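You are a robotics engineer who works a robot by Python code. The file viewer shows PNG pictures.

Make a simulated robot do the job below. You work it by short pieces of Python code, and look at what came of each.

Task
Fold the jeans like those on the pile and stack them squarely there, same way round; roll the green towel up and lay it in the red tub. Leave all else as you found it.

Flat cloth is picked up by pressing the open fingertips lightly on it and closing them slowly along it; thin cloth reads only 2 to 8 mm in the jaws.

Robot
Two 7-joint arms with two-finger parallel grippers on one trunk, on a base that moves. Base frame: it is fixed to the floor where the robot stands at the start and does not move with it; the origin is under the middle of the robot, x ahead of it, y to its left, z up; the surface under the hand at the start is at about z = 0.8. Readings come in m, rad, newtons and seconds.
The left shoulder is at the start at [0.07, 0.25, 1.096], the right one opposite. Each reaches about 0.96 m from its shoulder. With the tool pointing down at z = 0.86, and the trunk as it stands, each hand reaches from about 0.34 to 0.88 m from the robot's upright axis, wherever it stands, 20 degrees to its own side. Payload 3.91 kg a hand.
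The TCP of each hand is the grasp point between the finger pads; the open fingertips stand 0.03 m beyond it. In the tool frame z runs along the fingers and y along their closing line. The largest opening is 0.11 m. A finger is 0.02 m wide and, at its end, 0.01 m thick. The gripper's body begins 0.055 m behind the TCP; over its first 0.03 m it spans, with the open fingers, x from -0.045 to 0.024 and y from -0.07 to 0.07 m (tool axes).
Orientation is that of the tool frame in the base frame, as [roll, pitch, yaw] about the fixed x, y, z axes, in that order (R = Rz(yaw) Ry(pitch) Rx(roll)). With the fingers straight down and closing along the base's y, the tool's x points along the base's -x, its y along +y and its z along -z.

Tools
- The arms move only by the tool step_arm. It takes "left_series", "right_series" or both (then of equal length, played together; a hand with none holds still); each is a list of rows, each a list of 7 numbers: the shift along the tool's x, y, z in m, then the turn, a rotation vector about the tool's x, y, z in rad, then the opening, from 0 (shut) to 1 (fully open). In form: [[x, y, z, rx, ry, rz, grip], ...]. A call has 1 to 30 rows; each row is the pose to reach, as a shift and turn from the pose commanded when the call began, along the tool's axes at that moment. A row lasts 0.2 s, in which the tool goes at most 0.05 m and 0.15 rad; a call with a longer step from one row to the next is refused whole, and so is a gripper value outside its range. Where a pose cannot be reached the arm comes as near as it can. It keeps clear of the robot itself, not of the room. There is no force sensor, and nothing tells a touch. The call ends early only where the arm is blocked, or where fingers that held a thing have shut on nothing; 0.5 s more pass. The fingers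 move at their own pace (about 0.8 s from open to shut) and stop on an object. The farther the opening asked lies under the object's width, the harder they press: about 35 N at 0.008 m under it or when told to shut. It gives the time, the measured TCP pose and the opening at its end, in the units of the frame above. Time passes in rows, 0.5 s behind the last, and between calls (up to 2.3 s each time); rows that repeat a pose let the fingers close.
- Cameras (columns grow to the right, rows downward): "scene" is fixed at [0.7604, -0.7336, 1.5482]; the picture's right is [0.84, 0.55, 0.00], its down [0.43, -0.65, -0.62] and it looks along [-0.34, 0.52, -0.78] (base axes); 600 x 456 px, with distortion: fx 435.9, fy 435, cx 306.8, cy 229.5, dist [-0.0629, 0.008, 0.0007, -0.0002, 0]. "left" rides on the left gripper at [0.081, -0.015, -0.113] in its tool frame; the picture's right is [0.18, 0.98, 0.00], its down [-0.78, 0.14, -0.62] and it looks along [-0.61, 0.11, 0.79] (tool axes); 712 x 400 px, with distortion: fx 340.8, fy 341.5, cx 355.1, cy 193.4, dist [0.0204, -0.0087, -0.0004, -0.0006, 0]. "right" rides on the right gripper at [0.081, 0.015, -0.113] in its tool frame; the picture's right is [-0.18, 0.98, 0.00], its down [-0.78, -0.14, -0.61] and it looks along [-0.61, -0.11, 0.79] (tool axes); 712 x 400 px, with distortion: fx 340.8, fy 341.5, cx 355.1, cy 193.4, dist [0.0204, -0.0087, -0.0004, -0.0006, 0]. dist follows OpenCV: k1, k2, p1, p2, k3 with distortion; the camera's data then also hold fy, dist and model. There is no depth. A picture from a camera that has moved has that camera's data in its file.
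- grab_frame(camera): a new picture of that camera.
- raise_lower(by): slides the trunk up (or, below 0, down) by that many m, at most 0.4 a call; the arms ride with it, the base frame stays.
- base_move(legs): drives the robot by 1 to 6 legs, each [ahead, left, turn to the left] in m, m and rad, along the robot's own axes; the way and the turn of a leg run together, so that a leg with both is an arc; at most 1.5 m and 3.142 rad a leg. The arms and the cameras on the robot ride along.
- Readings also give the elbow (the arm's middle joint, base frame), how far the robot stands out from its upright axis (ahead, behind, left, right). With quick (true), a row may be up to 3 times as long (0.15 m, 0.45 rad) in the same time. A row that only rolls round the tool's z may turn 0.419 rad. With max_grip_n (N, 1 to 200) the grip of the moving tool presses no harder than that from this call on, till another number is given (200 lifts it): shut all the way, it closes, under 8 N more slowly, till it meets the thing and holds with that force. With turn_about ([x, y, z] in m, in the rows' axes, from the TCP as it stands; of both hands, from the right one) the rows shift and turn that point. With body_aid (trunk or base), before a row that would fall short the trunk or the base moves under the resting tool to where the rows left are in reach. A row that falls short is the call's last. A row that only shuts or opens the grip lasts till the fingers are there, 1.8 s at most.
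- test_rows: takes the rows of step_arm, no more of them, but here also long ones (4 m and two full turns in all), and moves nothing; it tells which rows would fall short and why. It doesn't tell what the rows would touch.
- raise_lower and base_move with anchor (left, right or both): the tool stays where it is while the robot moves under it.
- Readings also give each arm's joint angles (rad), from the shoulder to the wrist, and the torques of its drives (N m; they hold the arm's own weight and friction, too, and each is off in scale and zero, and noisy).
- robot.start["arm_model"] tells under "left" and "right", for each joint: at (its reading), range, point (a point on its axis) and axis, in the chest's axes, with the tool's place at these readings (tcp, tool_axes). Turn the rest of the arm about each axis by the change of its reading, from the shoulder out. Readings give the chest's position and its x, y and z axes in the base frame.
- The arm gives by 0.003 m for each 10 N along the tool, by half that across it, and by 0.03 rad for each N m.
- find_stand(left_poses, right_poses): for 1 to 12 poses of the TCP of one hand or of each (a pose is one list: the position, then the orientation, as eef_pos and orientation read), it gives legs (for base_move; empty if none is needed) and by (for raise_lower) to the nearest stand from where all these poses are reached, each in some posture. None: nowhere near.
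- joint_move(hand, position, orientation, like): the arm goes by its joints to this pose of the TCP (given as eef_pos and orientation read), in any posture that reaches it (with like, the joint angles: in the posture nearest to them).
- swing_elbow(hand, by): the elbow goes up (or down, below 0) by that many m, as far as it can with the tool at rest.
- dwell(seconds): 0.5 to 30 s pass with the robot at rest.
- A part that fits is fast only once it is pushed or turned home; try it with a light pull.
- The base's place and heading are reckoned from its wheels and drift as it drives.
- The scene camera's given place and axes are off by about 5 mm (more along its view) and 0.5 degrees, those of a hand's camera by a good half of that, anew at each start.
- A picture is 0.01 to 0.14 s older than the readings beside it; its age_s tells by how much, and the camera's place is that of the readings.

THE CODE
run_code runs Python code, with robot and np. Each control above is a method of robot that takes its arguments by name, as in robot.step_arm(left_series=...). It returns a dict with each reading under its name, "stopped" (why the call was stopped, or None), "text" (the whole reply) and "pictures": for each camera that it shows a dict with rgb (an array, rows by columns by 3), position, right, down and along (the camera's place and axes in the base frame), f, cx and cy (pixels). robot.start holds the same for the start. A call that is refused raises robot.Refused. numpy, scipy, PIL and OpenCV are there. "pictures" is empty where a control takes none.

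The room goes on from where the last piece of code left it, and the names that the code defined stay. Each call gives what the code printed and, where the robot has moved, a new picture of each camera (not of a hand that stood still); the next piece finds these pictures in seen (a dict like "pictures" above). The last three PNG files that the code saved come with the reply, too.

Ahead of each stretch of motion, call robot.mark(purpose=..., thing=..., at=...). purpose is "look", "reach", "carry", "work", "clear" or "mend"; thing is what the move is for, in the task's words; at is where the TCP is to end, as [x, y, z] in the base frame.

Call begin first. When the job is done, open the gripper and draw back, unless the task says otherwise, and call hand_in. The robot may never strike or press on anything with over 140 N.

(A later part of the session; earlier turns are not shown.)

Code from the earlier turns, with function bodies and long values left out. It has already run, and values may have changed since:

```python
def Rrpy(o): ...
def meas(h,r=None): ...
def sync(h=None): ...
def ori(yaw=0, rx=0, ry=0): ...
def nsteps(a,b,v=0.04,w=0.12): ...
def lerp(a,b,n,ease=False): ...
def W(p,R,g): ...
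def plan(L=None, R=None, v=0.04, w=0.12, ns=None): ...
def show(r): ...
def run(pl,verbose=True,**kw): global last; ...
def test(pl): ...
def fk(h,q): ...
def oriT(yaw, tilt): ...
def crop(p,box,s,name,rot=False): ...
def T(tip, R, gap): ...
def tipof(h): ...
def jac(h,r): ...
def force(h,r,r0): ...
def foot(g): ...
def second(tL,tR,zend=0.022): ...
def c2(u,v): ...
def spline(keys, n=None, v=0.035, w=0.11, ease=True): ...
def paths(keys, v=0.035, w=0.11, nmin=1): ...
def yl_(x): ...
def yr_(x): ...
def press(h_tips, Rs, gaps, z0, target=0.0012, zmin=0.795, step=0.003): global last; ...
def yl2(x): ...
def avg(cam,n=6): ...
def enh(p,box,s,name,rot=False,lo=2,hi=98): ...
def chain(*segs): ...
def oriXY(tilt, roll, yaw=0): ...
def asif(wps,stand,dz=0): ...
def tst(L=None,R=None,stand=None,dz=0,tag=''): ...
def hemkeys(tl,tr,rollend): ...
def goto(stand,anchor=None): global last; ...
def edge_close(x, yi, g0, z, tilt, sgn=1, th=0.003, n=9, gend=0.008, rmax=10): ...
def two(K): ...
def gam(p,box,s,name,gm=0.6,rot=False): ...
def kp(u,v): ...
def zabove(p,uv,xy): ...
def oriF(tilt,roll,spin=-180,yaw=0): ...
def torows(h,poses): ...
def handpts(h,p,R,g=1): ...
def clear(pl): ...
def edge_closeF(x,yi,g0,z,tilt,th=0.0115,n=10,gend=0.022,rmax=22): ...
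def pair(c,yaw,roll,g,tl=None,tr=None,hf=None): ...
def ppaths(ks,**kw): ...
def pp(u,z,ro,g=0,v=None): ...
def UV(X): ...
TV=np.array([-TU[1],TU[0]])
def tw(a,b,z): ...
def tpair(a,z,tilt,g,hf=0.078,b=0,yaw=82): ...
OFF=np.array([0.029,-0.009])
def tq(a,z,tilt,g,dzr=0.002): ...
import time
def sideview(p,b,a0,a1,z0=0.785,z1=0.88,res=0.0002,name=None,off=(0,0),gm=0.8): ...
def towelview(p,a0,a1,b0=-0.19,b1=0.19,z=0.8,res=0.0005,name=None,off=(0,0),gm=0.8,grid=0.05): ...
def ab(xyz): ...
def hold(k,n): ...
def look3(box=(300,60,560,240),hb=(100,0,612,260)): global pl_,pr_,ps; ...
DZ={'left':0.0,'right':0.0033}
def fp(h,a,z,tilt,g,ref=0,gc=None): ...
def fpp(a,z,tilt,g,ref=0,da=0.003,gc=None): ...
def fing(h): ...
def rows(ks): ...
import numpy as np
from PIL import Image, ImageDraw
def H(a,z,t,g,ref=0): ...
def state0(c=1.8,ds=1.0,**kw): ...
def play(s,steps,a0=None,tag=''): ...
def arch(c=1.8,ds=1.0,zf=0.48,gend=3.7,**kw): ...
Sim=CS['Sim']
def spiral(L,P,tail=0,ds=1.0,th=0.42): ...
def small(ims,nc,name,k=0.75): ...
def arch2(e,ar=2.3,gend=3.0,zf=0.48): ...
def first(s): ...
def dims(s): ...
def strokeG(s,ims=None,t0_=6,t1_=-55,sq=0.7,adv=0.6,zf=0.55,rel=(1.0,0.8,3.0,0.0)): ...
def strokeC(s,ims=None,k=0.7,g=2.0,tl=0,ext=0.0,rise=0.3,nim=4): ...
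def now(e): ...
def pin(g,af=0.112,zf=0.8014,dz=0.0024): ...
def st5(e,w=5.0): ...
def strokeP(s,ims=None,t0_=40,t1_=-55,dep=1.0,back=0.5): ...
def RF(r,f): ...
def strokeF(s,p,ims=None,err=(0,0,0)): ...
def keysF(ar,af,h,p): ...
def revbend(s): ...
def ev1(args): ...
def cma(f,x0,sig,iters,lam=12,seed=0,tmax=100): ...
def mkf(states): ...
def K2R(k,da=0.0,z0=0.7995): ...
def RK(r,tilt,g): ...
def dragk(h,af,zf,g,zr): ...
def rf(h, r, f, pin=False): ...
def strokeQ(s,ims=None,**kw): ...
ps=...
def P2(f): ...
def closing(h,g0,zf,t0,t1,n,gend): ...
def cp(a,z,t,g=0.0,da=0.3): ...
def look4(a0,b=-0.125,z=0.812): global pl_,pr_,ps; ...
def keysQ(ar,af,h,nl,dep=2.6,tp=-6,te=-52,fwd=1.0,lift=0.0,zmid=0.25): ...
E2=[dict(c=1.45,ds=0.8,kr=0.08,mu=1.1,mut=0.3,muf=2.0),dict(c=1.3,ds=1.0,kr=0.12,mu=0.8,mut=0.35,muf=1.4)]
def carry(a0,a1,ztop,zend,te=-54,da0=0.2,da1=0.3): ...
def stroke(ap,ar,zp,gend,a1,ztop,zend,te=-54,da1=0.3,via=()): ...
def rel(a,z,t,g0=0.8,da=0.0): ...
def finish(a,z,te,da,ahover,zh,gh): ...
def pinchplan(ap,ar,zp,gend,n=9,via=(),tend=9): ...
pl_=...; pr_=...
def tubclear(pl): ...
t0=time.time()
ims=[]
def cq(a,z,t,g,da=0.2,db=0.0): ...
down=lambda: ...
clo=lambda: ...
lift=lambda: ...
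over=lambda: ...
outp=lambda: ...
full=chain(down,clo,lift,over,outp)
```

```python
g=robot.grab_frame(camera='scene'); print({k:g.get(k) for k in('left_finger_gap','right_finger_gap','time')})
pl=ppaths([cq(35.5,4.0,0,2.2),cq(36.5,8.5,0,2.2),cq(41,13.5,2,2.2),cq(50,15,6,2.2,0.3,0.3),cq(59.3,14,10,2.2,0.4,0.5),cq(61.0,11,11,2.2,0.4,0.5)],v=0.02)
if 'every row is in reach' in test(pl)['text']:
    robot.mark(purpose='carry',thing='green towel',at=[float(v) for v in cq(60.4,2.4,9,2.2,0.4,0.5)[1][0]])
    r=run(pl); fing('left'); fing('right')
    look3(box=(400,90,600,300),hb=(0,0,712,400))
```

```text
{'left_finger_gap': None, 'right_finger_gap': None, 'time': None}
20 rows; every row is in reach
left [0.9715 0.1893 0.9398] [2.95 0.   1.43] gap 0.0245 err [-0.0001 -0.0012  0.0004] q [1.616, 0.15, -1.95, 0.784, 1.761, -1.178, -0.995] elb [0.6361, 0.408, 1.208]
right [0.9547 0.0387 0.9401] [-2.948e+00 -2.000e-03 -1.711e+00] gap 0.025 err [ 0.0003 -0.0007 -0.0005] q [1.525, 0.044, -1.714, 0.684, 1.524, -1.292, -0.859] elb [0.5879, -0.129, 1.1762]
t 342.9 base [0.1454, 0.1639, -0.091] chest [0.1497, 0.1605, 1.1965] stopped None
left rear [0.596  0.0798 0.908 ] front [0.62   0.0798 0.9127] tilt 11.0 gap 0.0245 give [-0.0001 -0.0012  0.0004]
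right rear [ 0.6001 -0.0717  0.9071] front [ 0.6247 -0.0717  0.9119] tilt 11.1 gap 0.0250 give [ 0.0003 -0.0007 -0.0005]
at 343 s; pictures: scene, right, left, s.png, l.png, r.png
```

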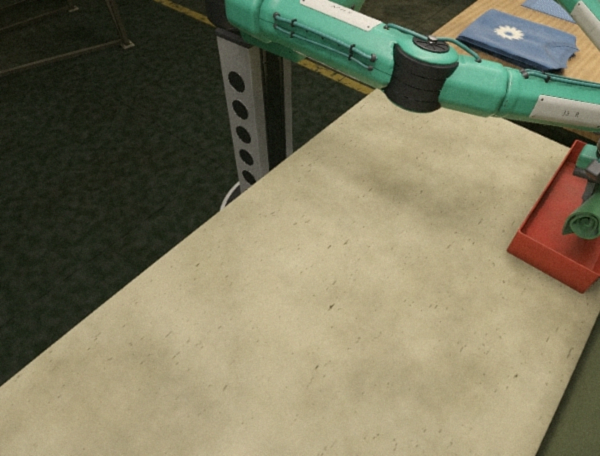

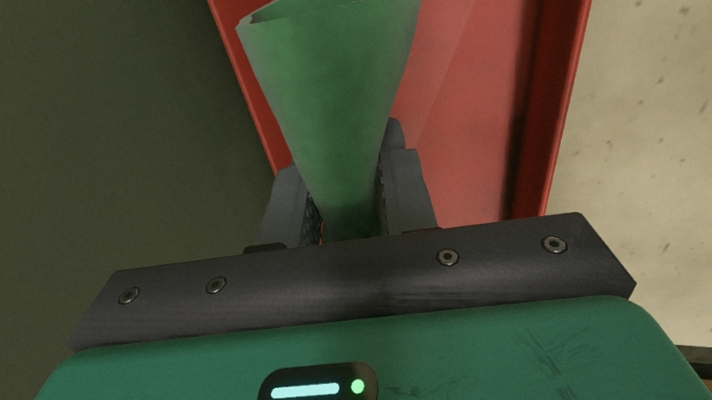

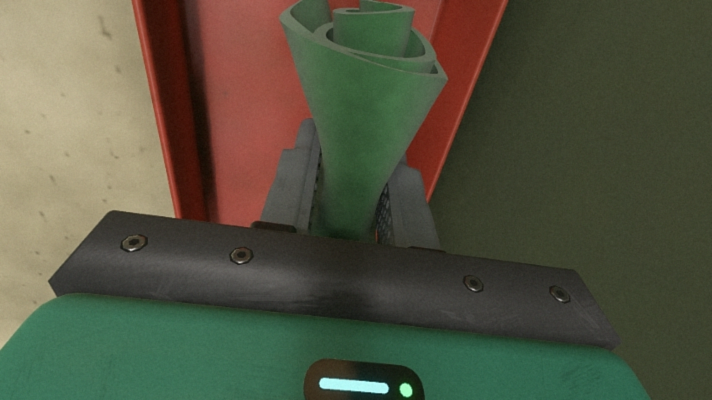

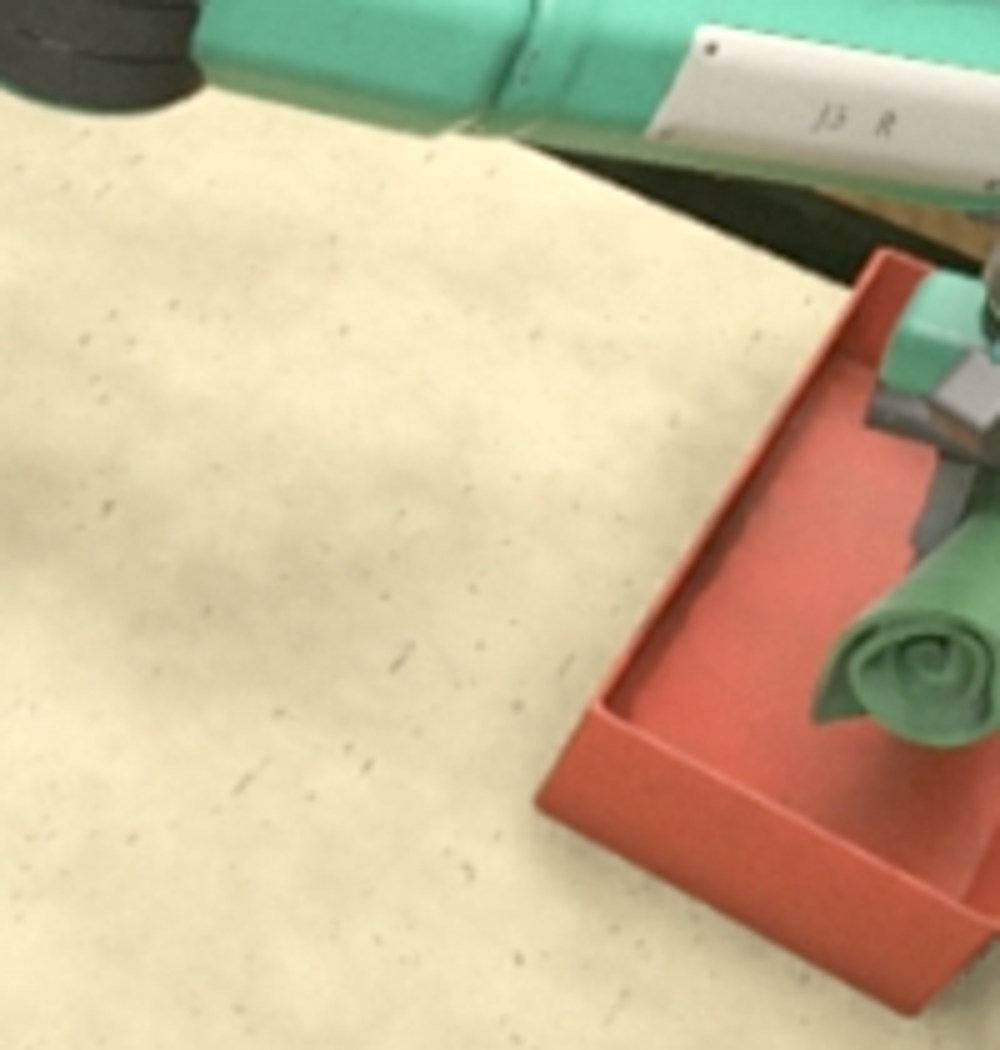

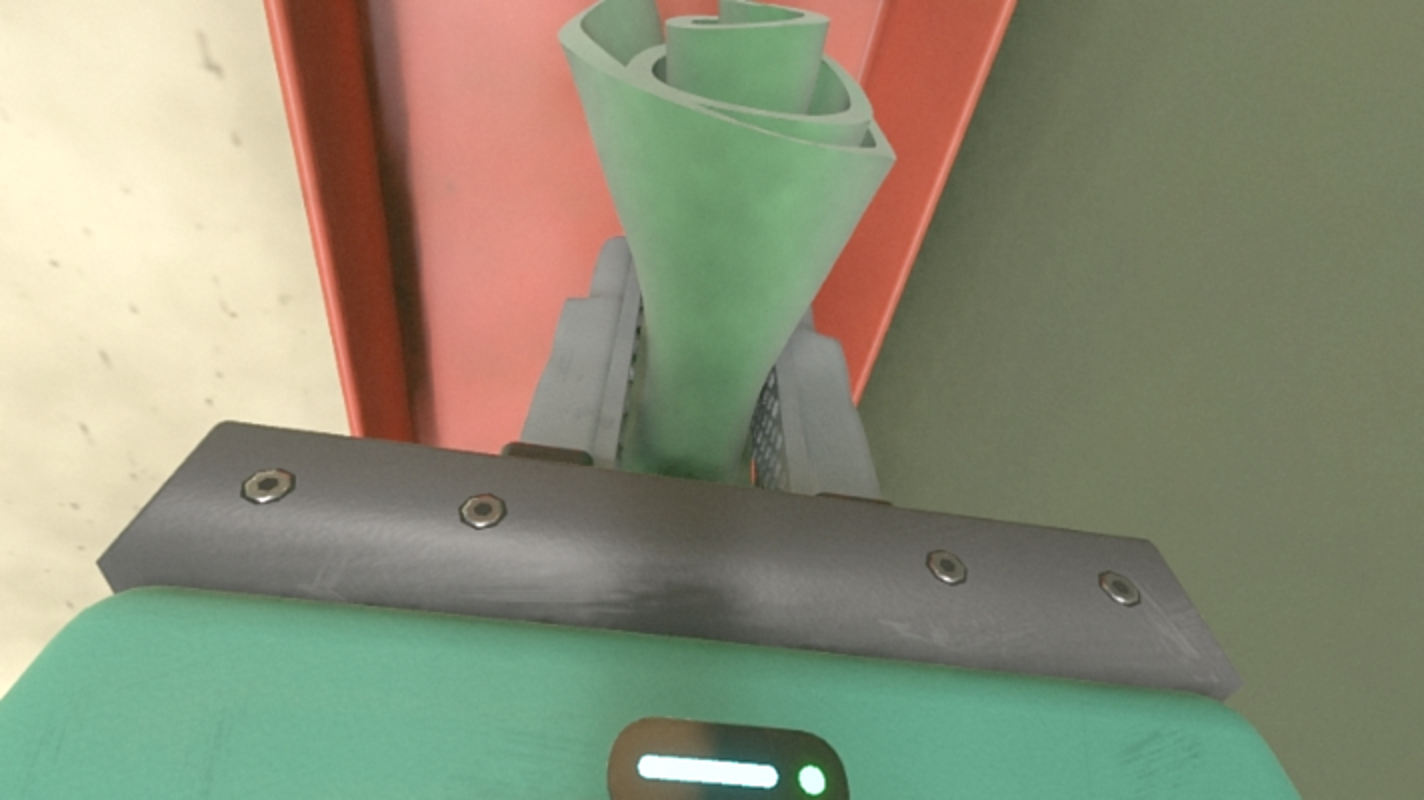

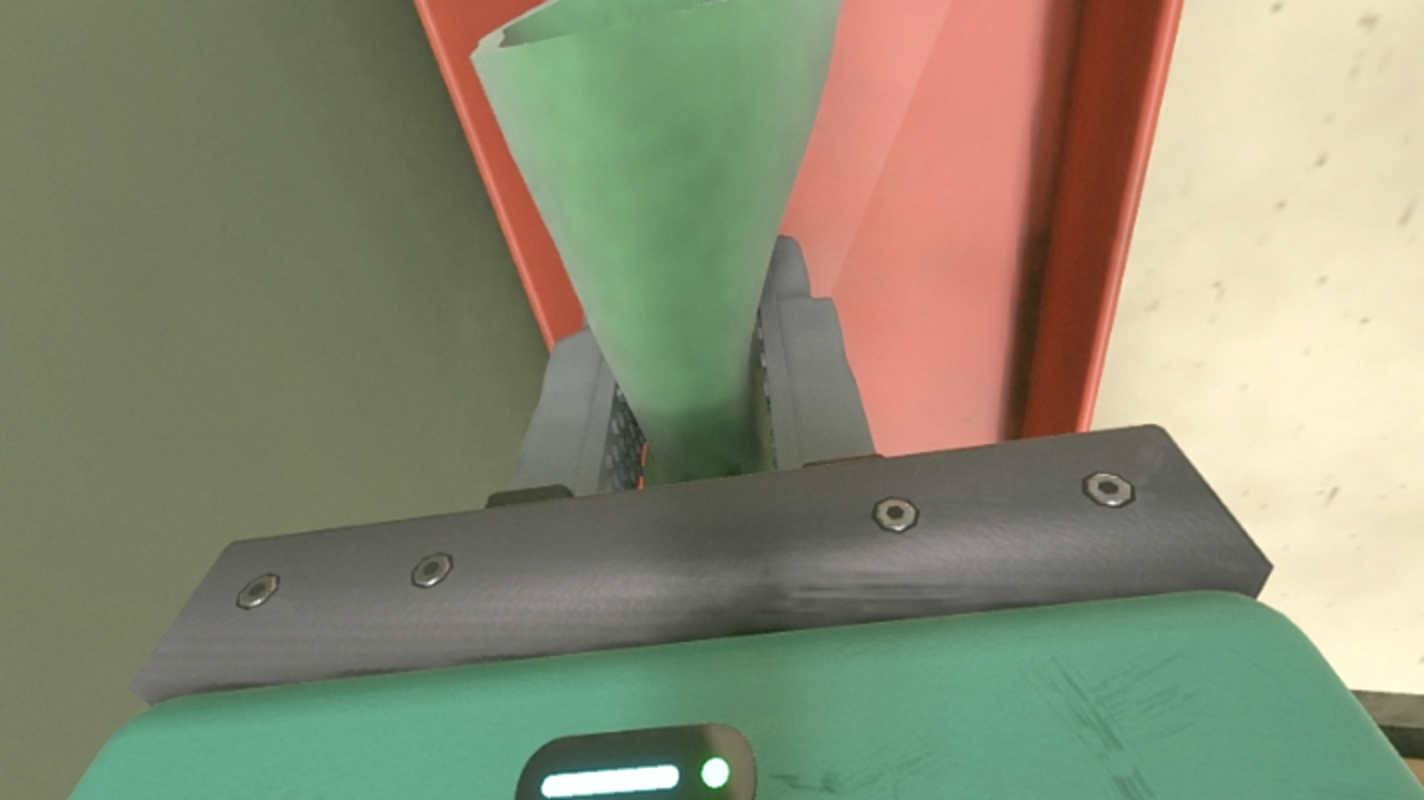

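```python
sideview(ps,-0.133,0.52,0.70,z0=0.85,z1=0.97,name='a.png',off=OFF[:2])
L_=towelview(pl_,0.46,0.74,-0.05,0.22,z=0.87,res=0.0006,grid=0.02); R_=towelview(pr_,0.46,0.74,-0.22,0.05,z=0.871,res=0.0006,grid=0.02)
Image.fromarray(np.hstack([L_,R_])).save('b.png')
```

```text
at 343 s; pictures: a.png, b.png
```

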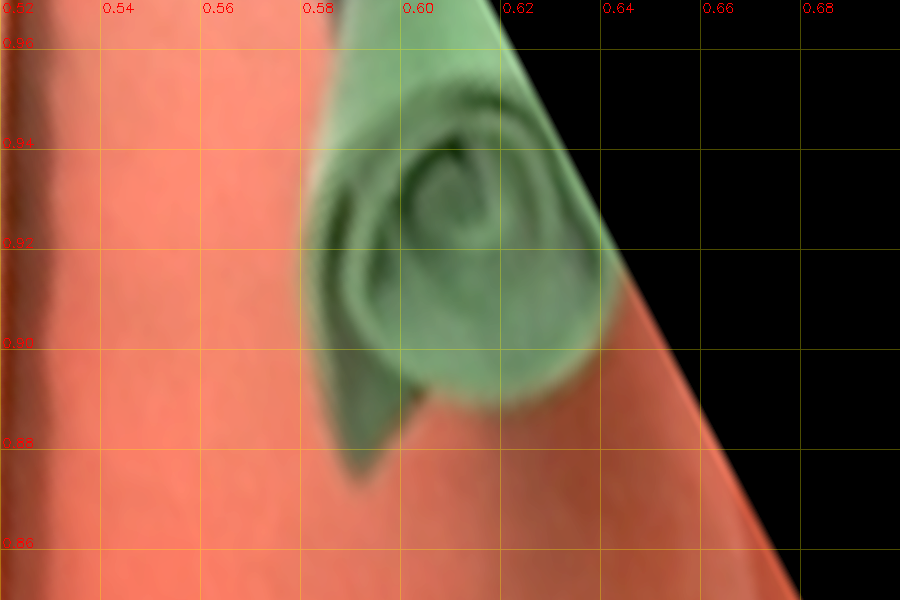

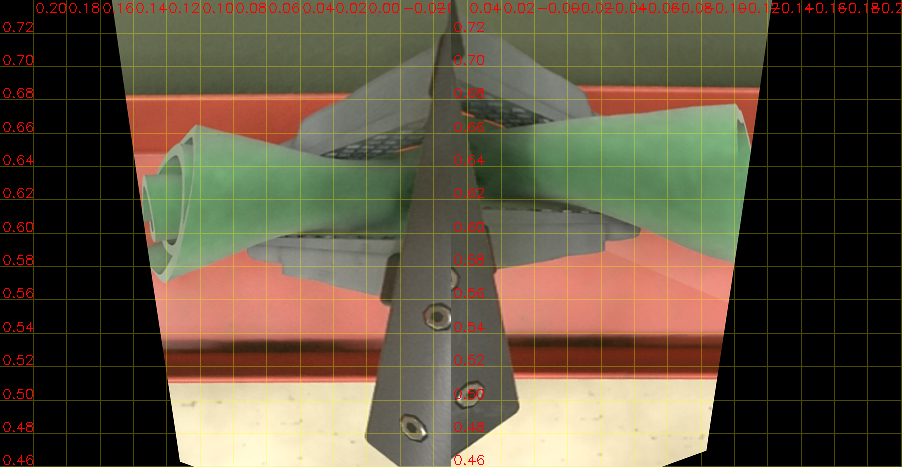

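```python
dn=lambda:ppaths([cq(62.4,7.2,15,2.2,0.4,0.6),cq(62.8,4.5,17,2.2,0.4,0.6),cq(61.9,3.3,15,2.2,0.4,0.6),cq(60.4,2.3,10,2.2,0.4,0.6)],v=0.009,w=0.06)
op=lambda:rows([cq(60.4,2.3+0.3*s,10-2*s,2.2+(8.8-2.2)*s,0.4,0.6) for s in np.linspace(0,1,8)[1:]])
pl=chain(dn,op)
if tubclear(pl)>0.008 and 'every row is in reach' in test(pl)['text']:
    pl=dn(); robot.mark(purpose='carry',thing='green towel',at=[float(v) for v in pl['right'][-1][0]])
    r=run(pl,verbose=False); fing('left'); fing('right')
    if not r['stopped']:
        pl=op(); robot.mark(purpose='clear',thing='green towel',at=[float(v) for v in pl['right'][-1][0]])
        r=run(pl,max_grip_n=200); fing('left'); fing('right')
    look3(box=(400,90,600,300),hb=(0,0,712,400))
```

```text
tub clearance 0.011
20 rows; every row is in reach
left rear [0.5902 0.0805 0.8226] front [0.6141 0.0805 0.827 ] tilt 10.3 gap 0.0243 give [-0.0002 -0.0016  0.0018]
right rear [ 0.5944 -0.0701  0.821 ] front [ 0.619  -0.0701  0.8256] tilt 10.4 gap 0.0250 give [ 0.0005 -0.0001  0.0003]
left [0.9672 0.1911 0.8559] [3.001e+00 2.000e-03 1.429e+00] gap 0.0884 err [-0.0002 -0.001   0.0002] q [1.48, 0.091, -1.946, 0.634, 1.759, -1.141, -1.073] elb [0.633, 0.3842, 1.1519]
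right [0.9493 0.0406 0.8571] [-3.     0.003 -1.709] gap 0.088 err [-0.0009 -0.0004  0.0002] q [1.405, -0.031, -1.716, 0.513, 1.525, -1.236, -0.951] elb [0.5843, -0.0989, 1.1269]
t 348.7 base [0.1454, 0.1639, -0.091] chest [0.1494, 0.1606, 1.1957] stopped None
left rear [0.5582 0.081  0.82  ] front [0.6458 0.0809 0.8324] tilt 8.1 gap 0.0884 give [-0.0002 -0.001   0.0002]
right rear [ 0.5617 -0.0704  0.82  ] front [ 0.6488 -0.0704  0.8324] tilt 8.1 gap 0.0880 give [-0.0009 -0.0004  0.0002]
at 349 s; pictures: scene, right, left, s.png, l.png, r.png
```

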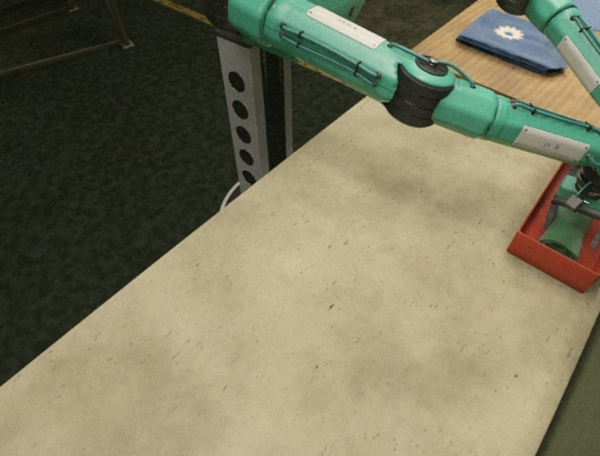

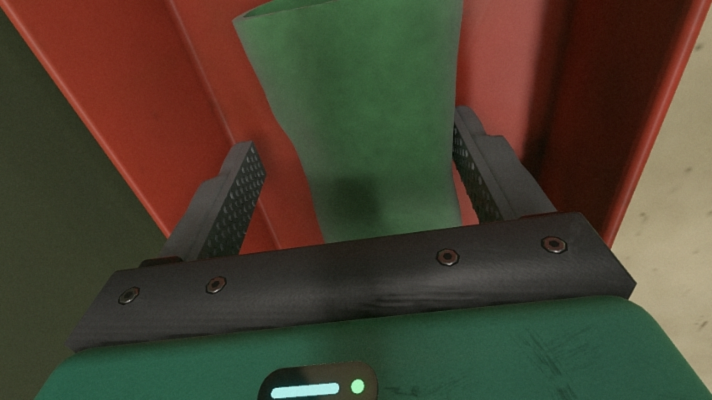

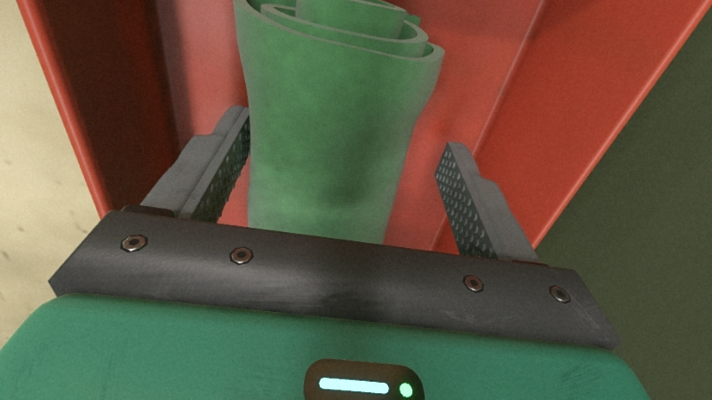

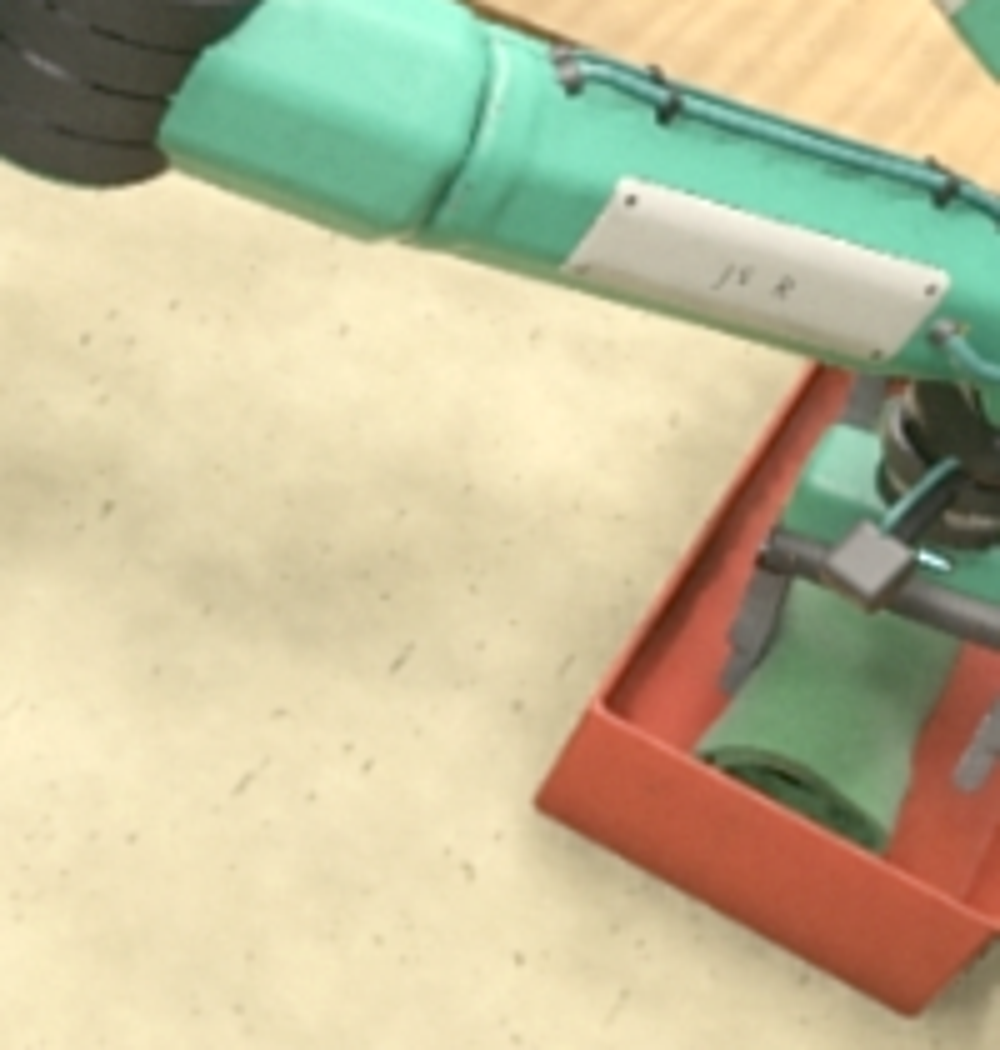

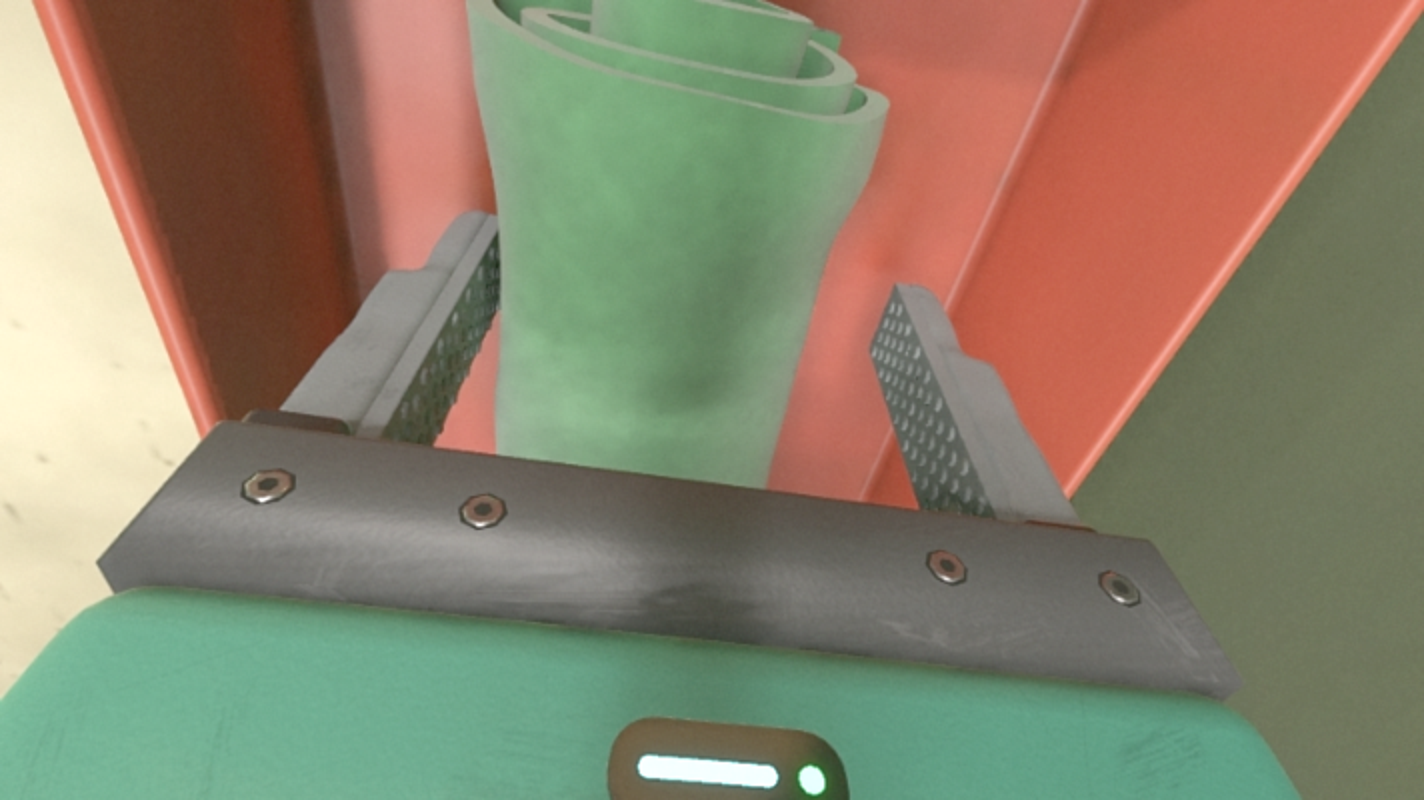

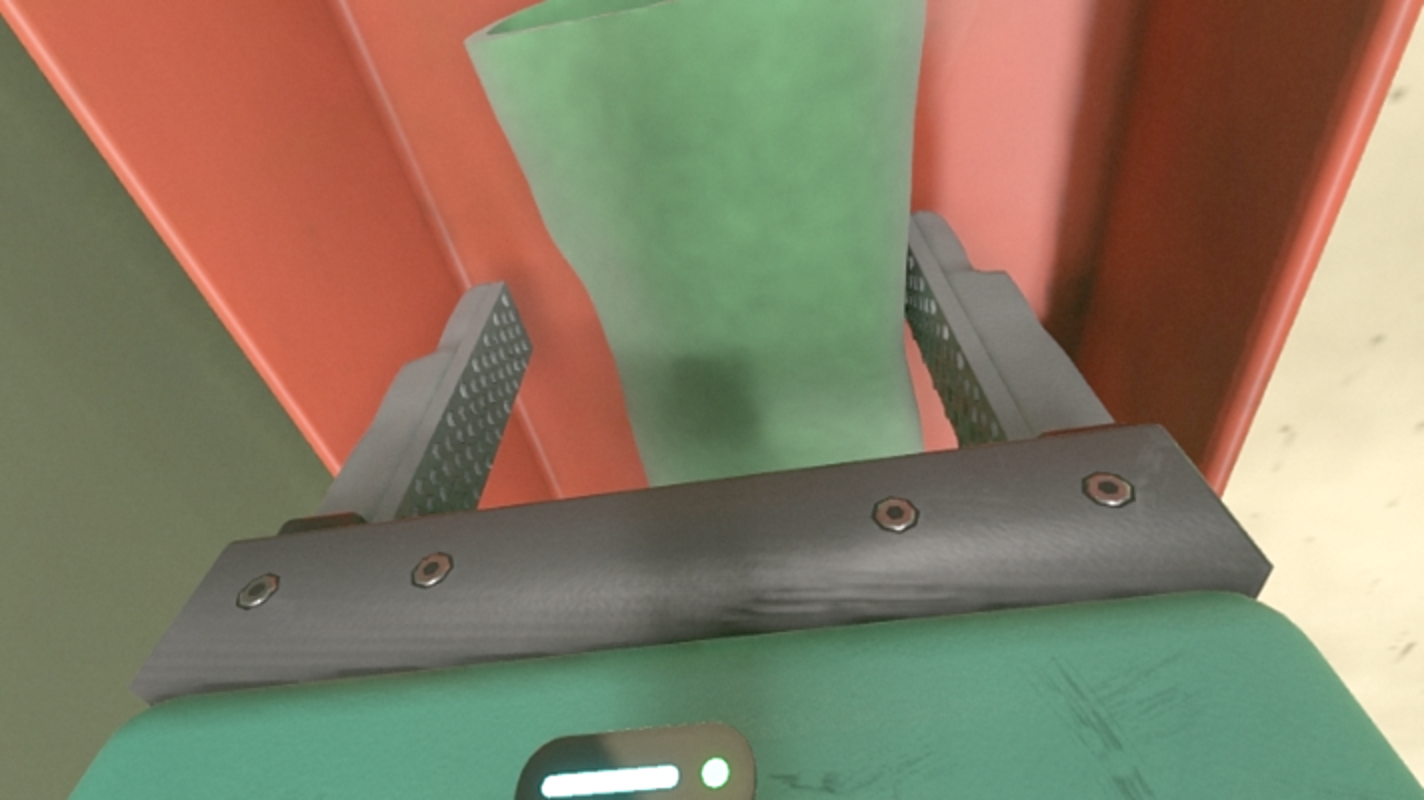

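```python
ks=[cq(60.0,3.4,6,9.0,0.4,0.6),cq(59.8,8.5,5,9.0,0.4,0.6),cq(58,14,7,9.6,0.4,0.6),cq(50,19,10,11,0.2,0.6)]
pl=ppaths(ks,v=0.02)
if tubclear(pl)>0.008 and 'every row is in reach' in test(pl)['text']:
    robot.mark(purpose='clear',thing='green towel',at=[float(v) for v in pl['right'][-1][0]])
    r=run(pl)
    look3(box=(400,90,600,300),hb=(0,0,712,400))
```

```text
tub clearance 0.011
13 rows; every row is in reach
left [0.8642 0.2056 1.0202] [2.969 0.    1.431] gap 0.11 err [-0.0001 -0.0009  0.0007] q [1.852, 0.382, -1.99, 1.375, 1.754, -1.213, -0.679] elb [0.6121, 0.502, 1.2941]
right [0.8444 0.0551 1.021 ] [-2.967  0.004 -1.712] gap 0.1082 err [-0.0008 -0.0006  0.0003] q [1.682, 0.283, -1.71, 1.309, 1.546, -1.407, -0.489] elb [0.5671, -0.223, 1.237]
t 352.4 base [0.1454, 0.1639, -0.091] chest [0.1489, 0.1609, 1.1961] stopped None
at 352 s; pictures: scene, right, left, s.png, l.png, r.png
```

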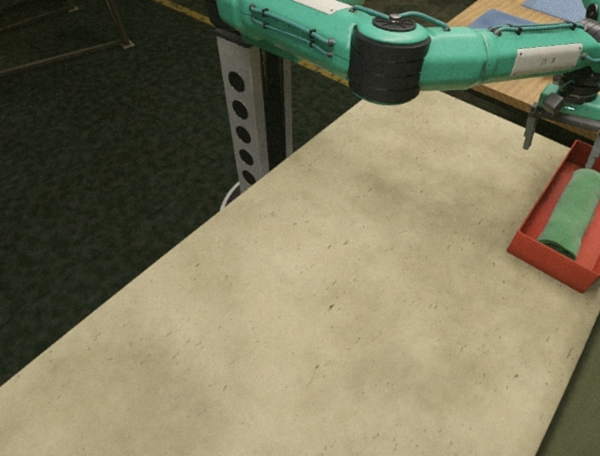

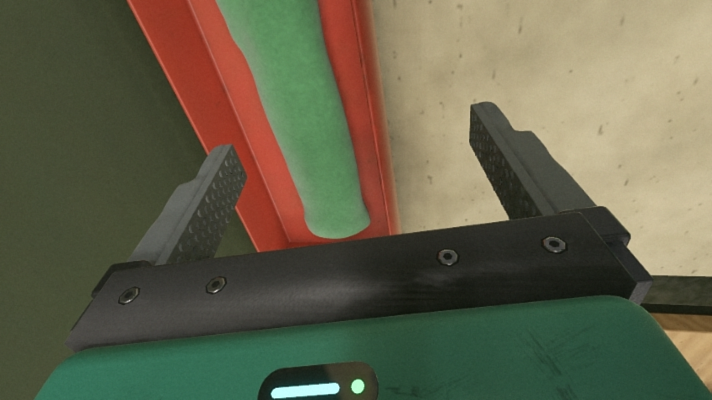

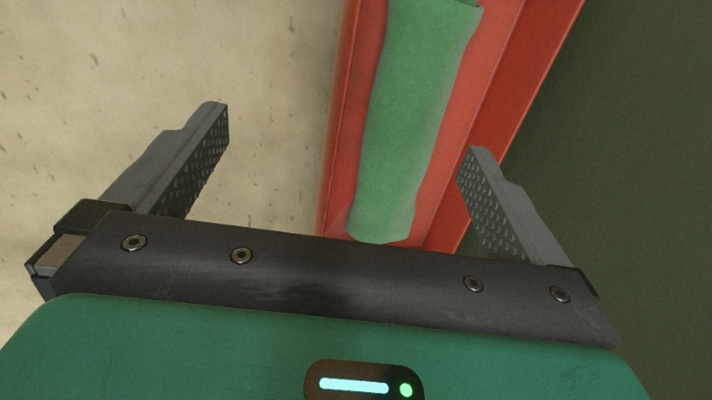

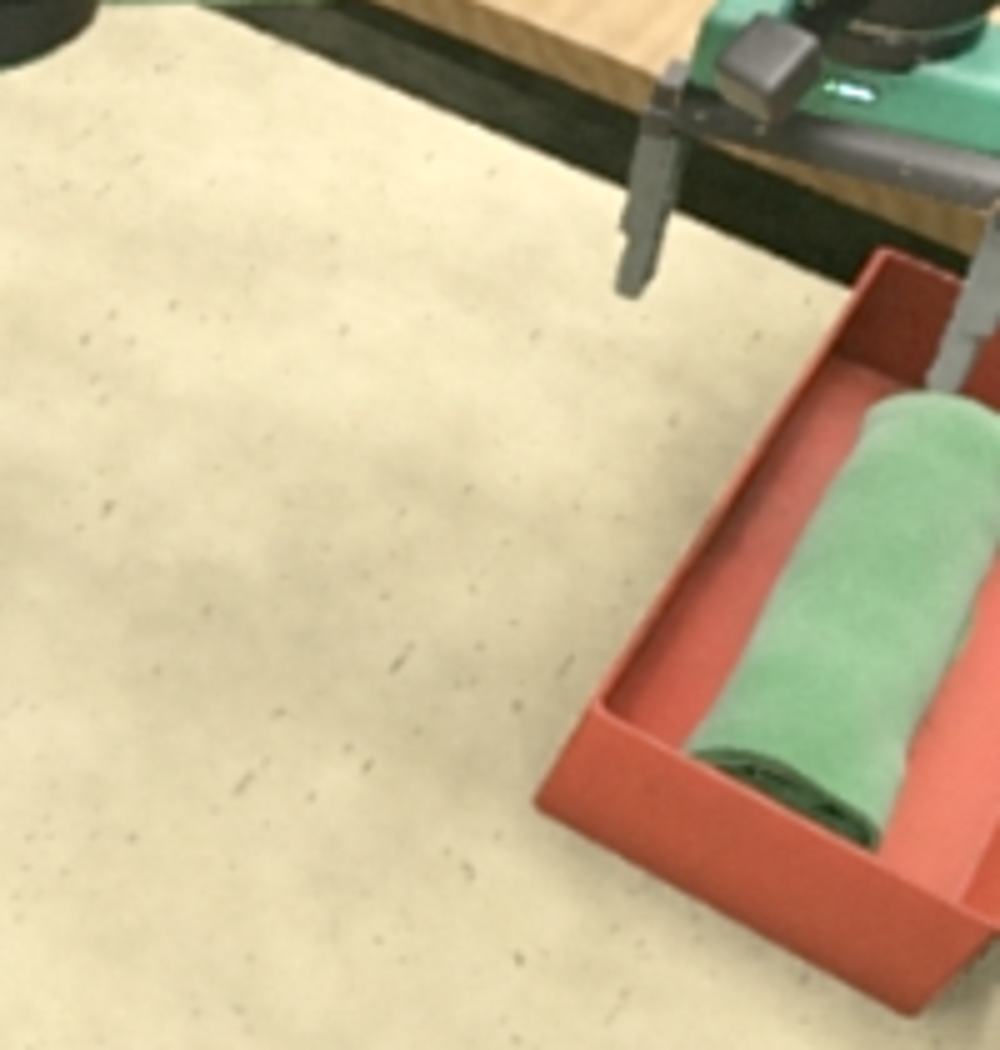

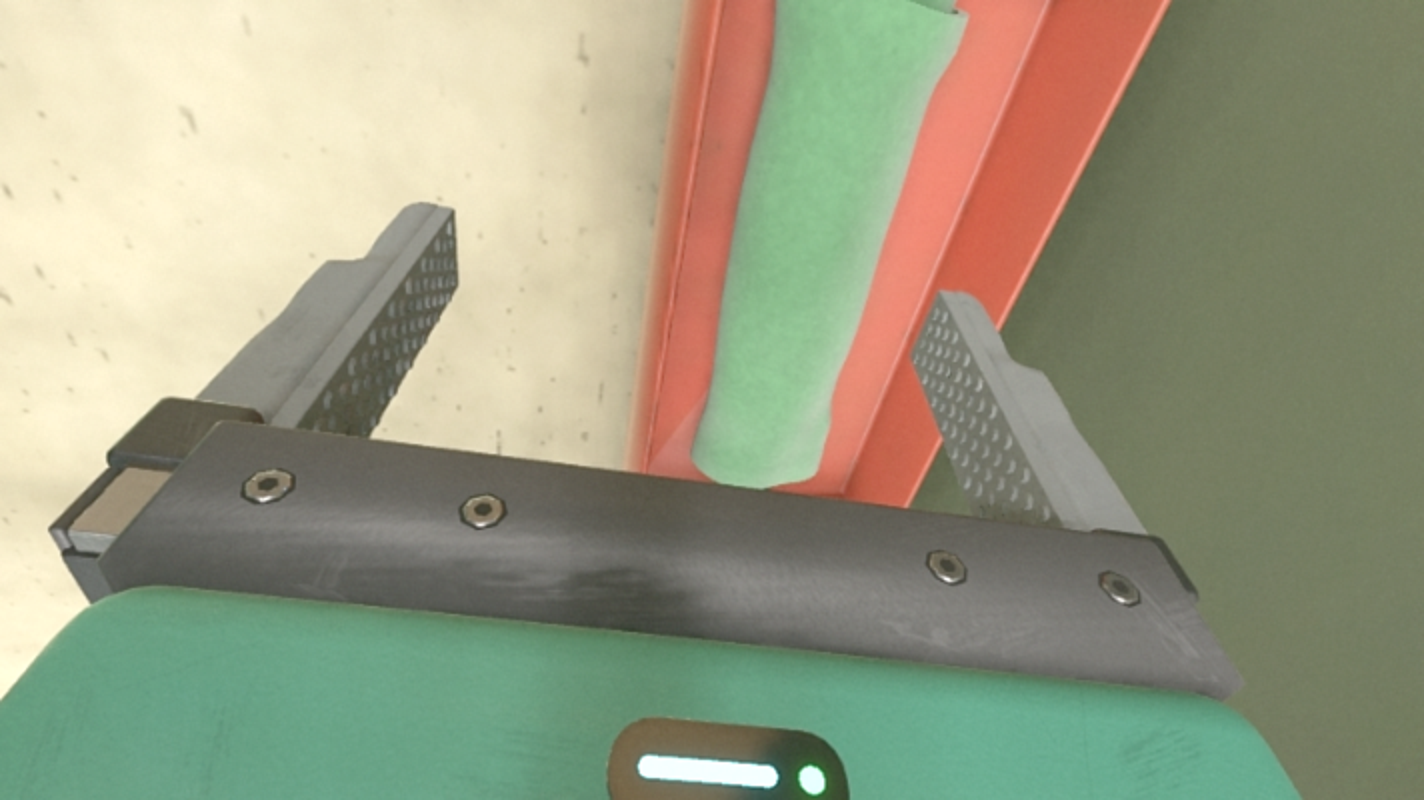

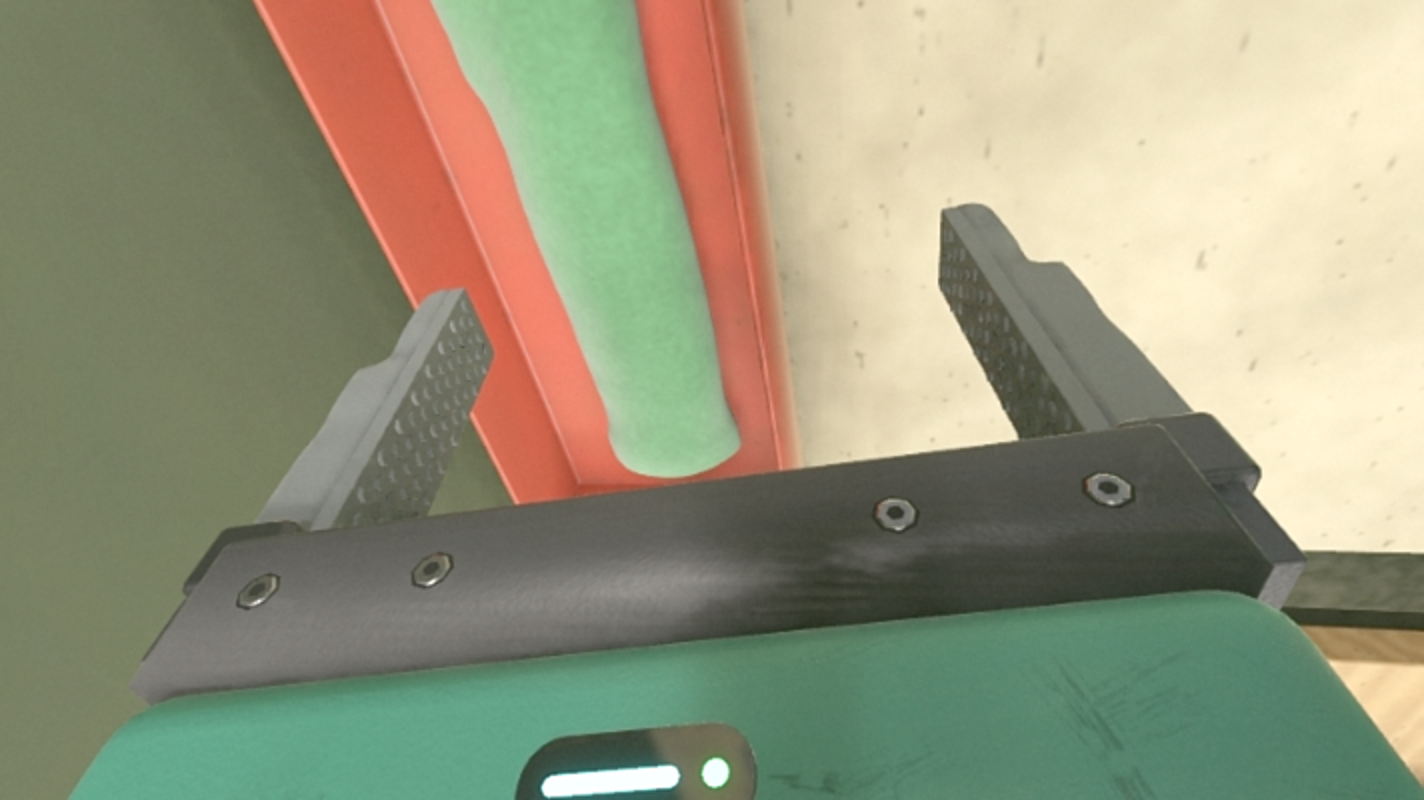

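```python
L_=towelview(pl_,0.48,0.72,-0.2,0.22,z=0.826,res=0.0006,grid=0.04); R_=towelview(pr_,0.48,0.72,-0.2,0.22,z=0.827,res=0.0006,grid=0.04)
Image.fromarray(np.vstack([L_,R_])).save('a.png')
s0=robot.start['pictures']['scene']['rgb']; p=avg('scene',4)['rgb']
Image.fromarray(np.hstack([s0[100:320,460:600],p[100:320,460:600]])).resize((1120,880),Image.BICUBIC).save('b.png')
```

```text
at 352 s; pictures: a.png, b.png
```

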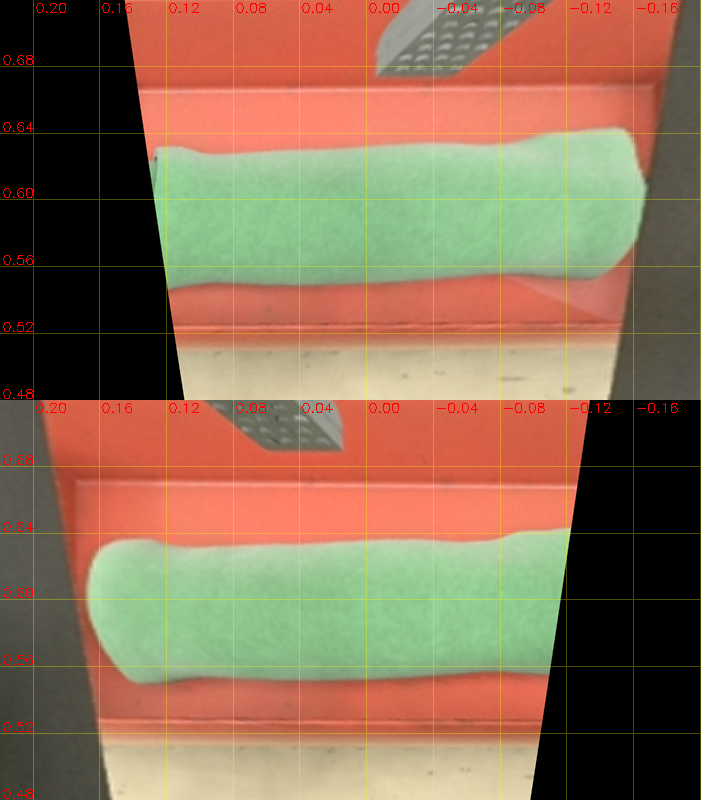

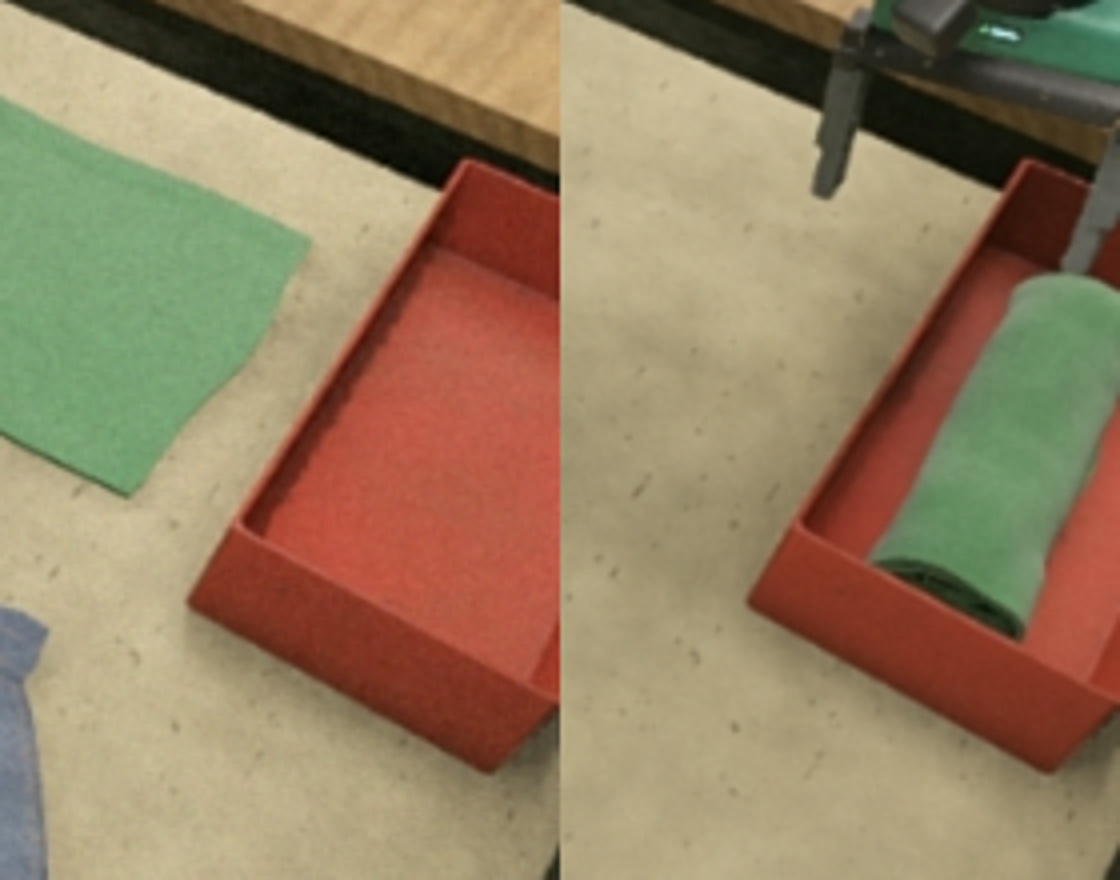

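Request:
hand_in()

```text
Handed in.
```

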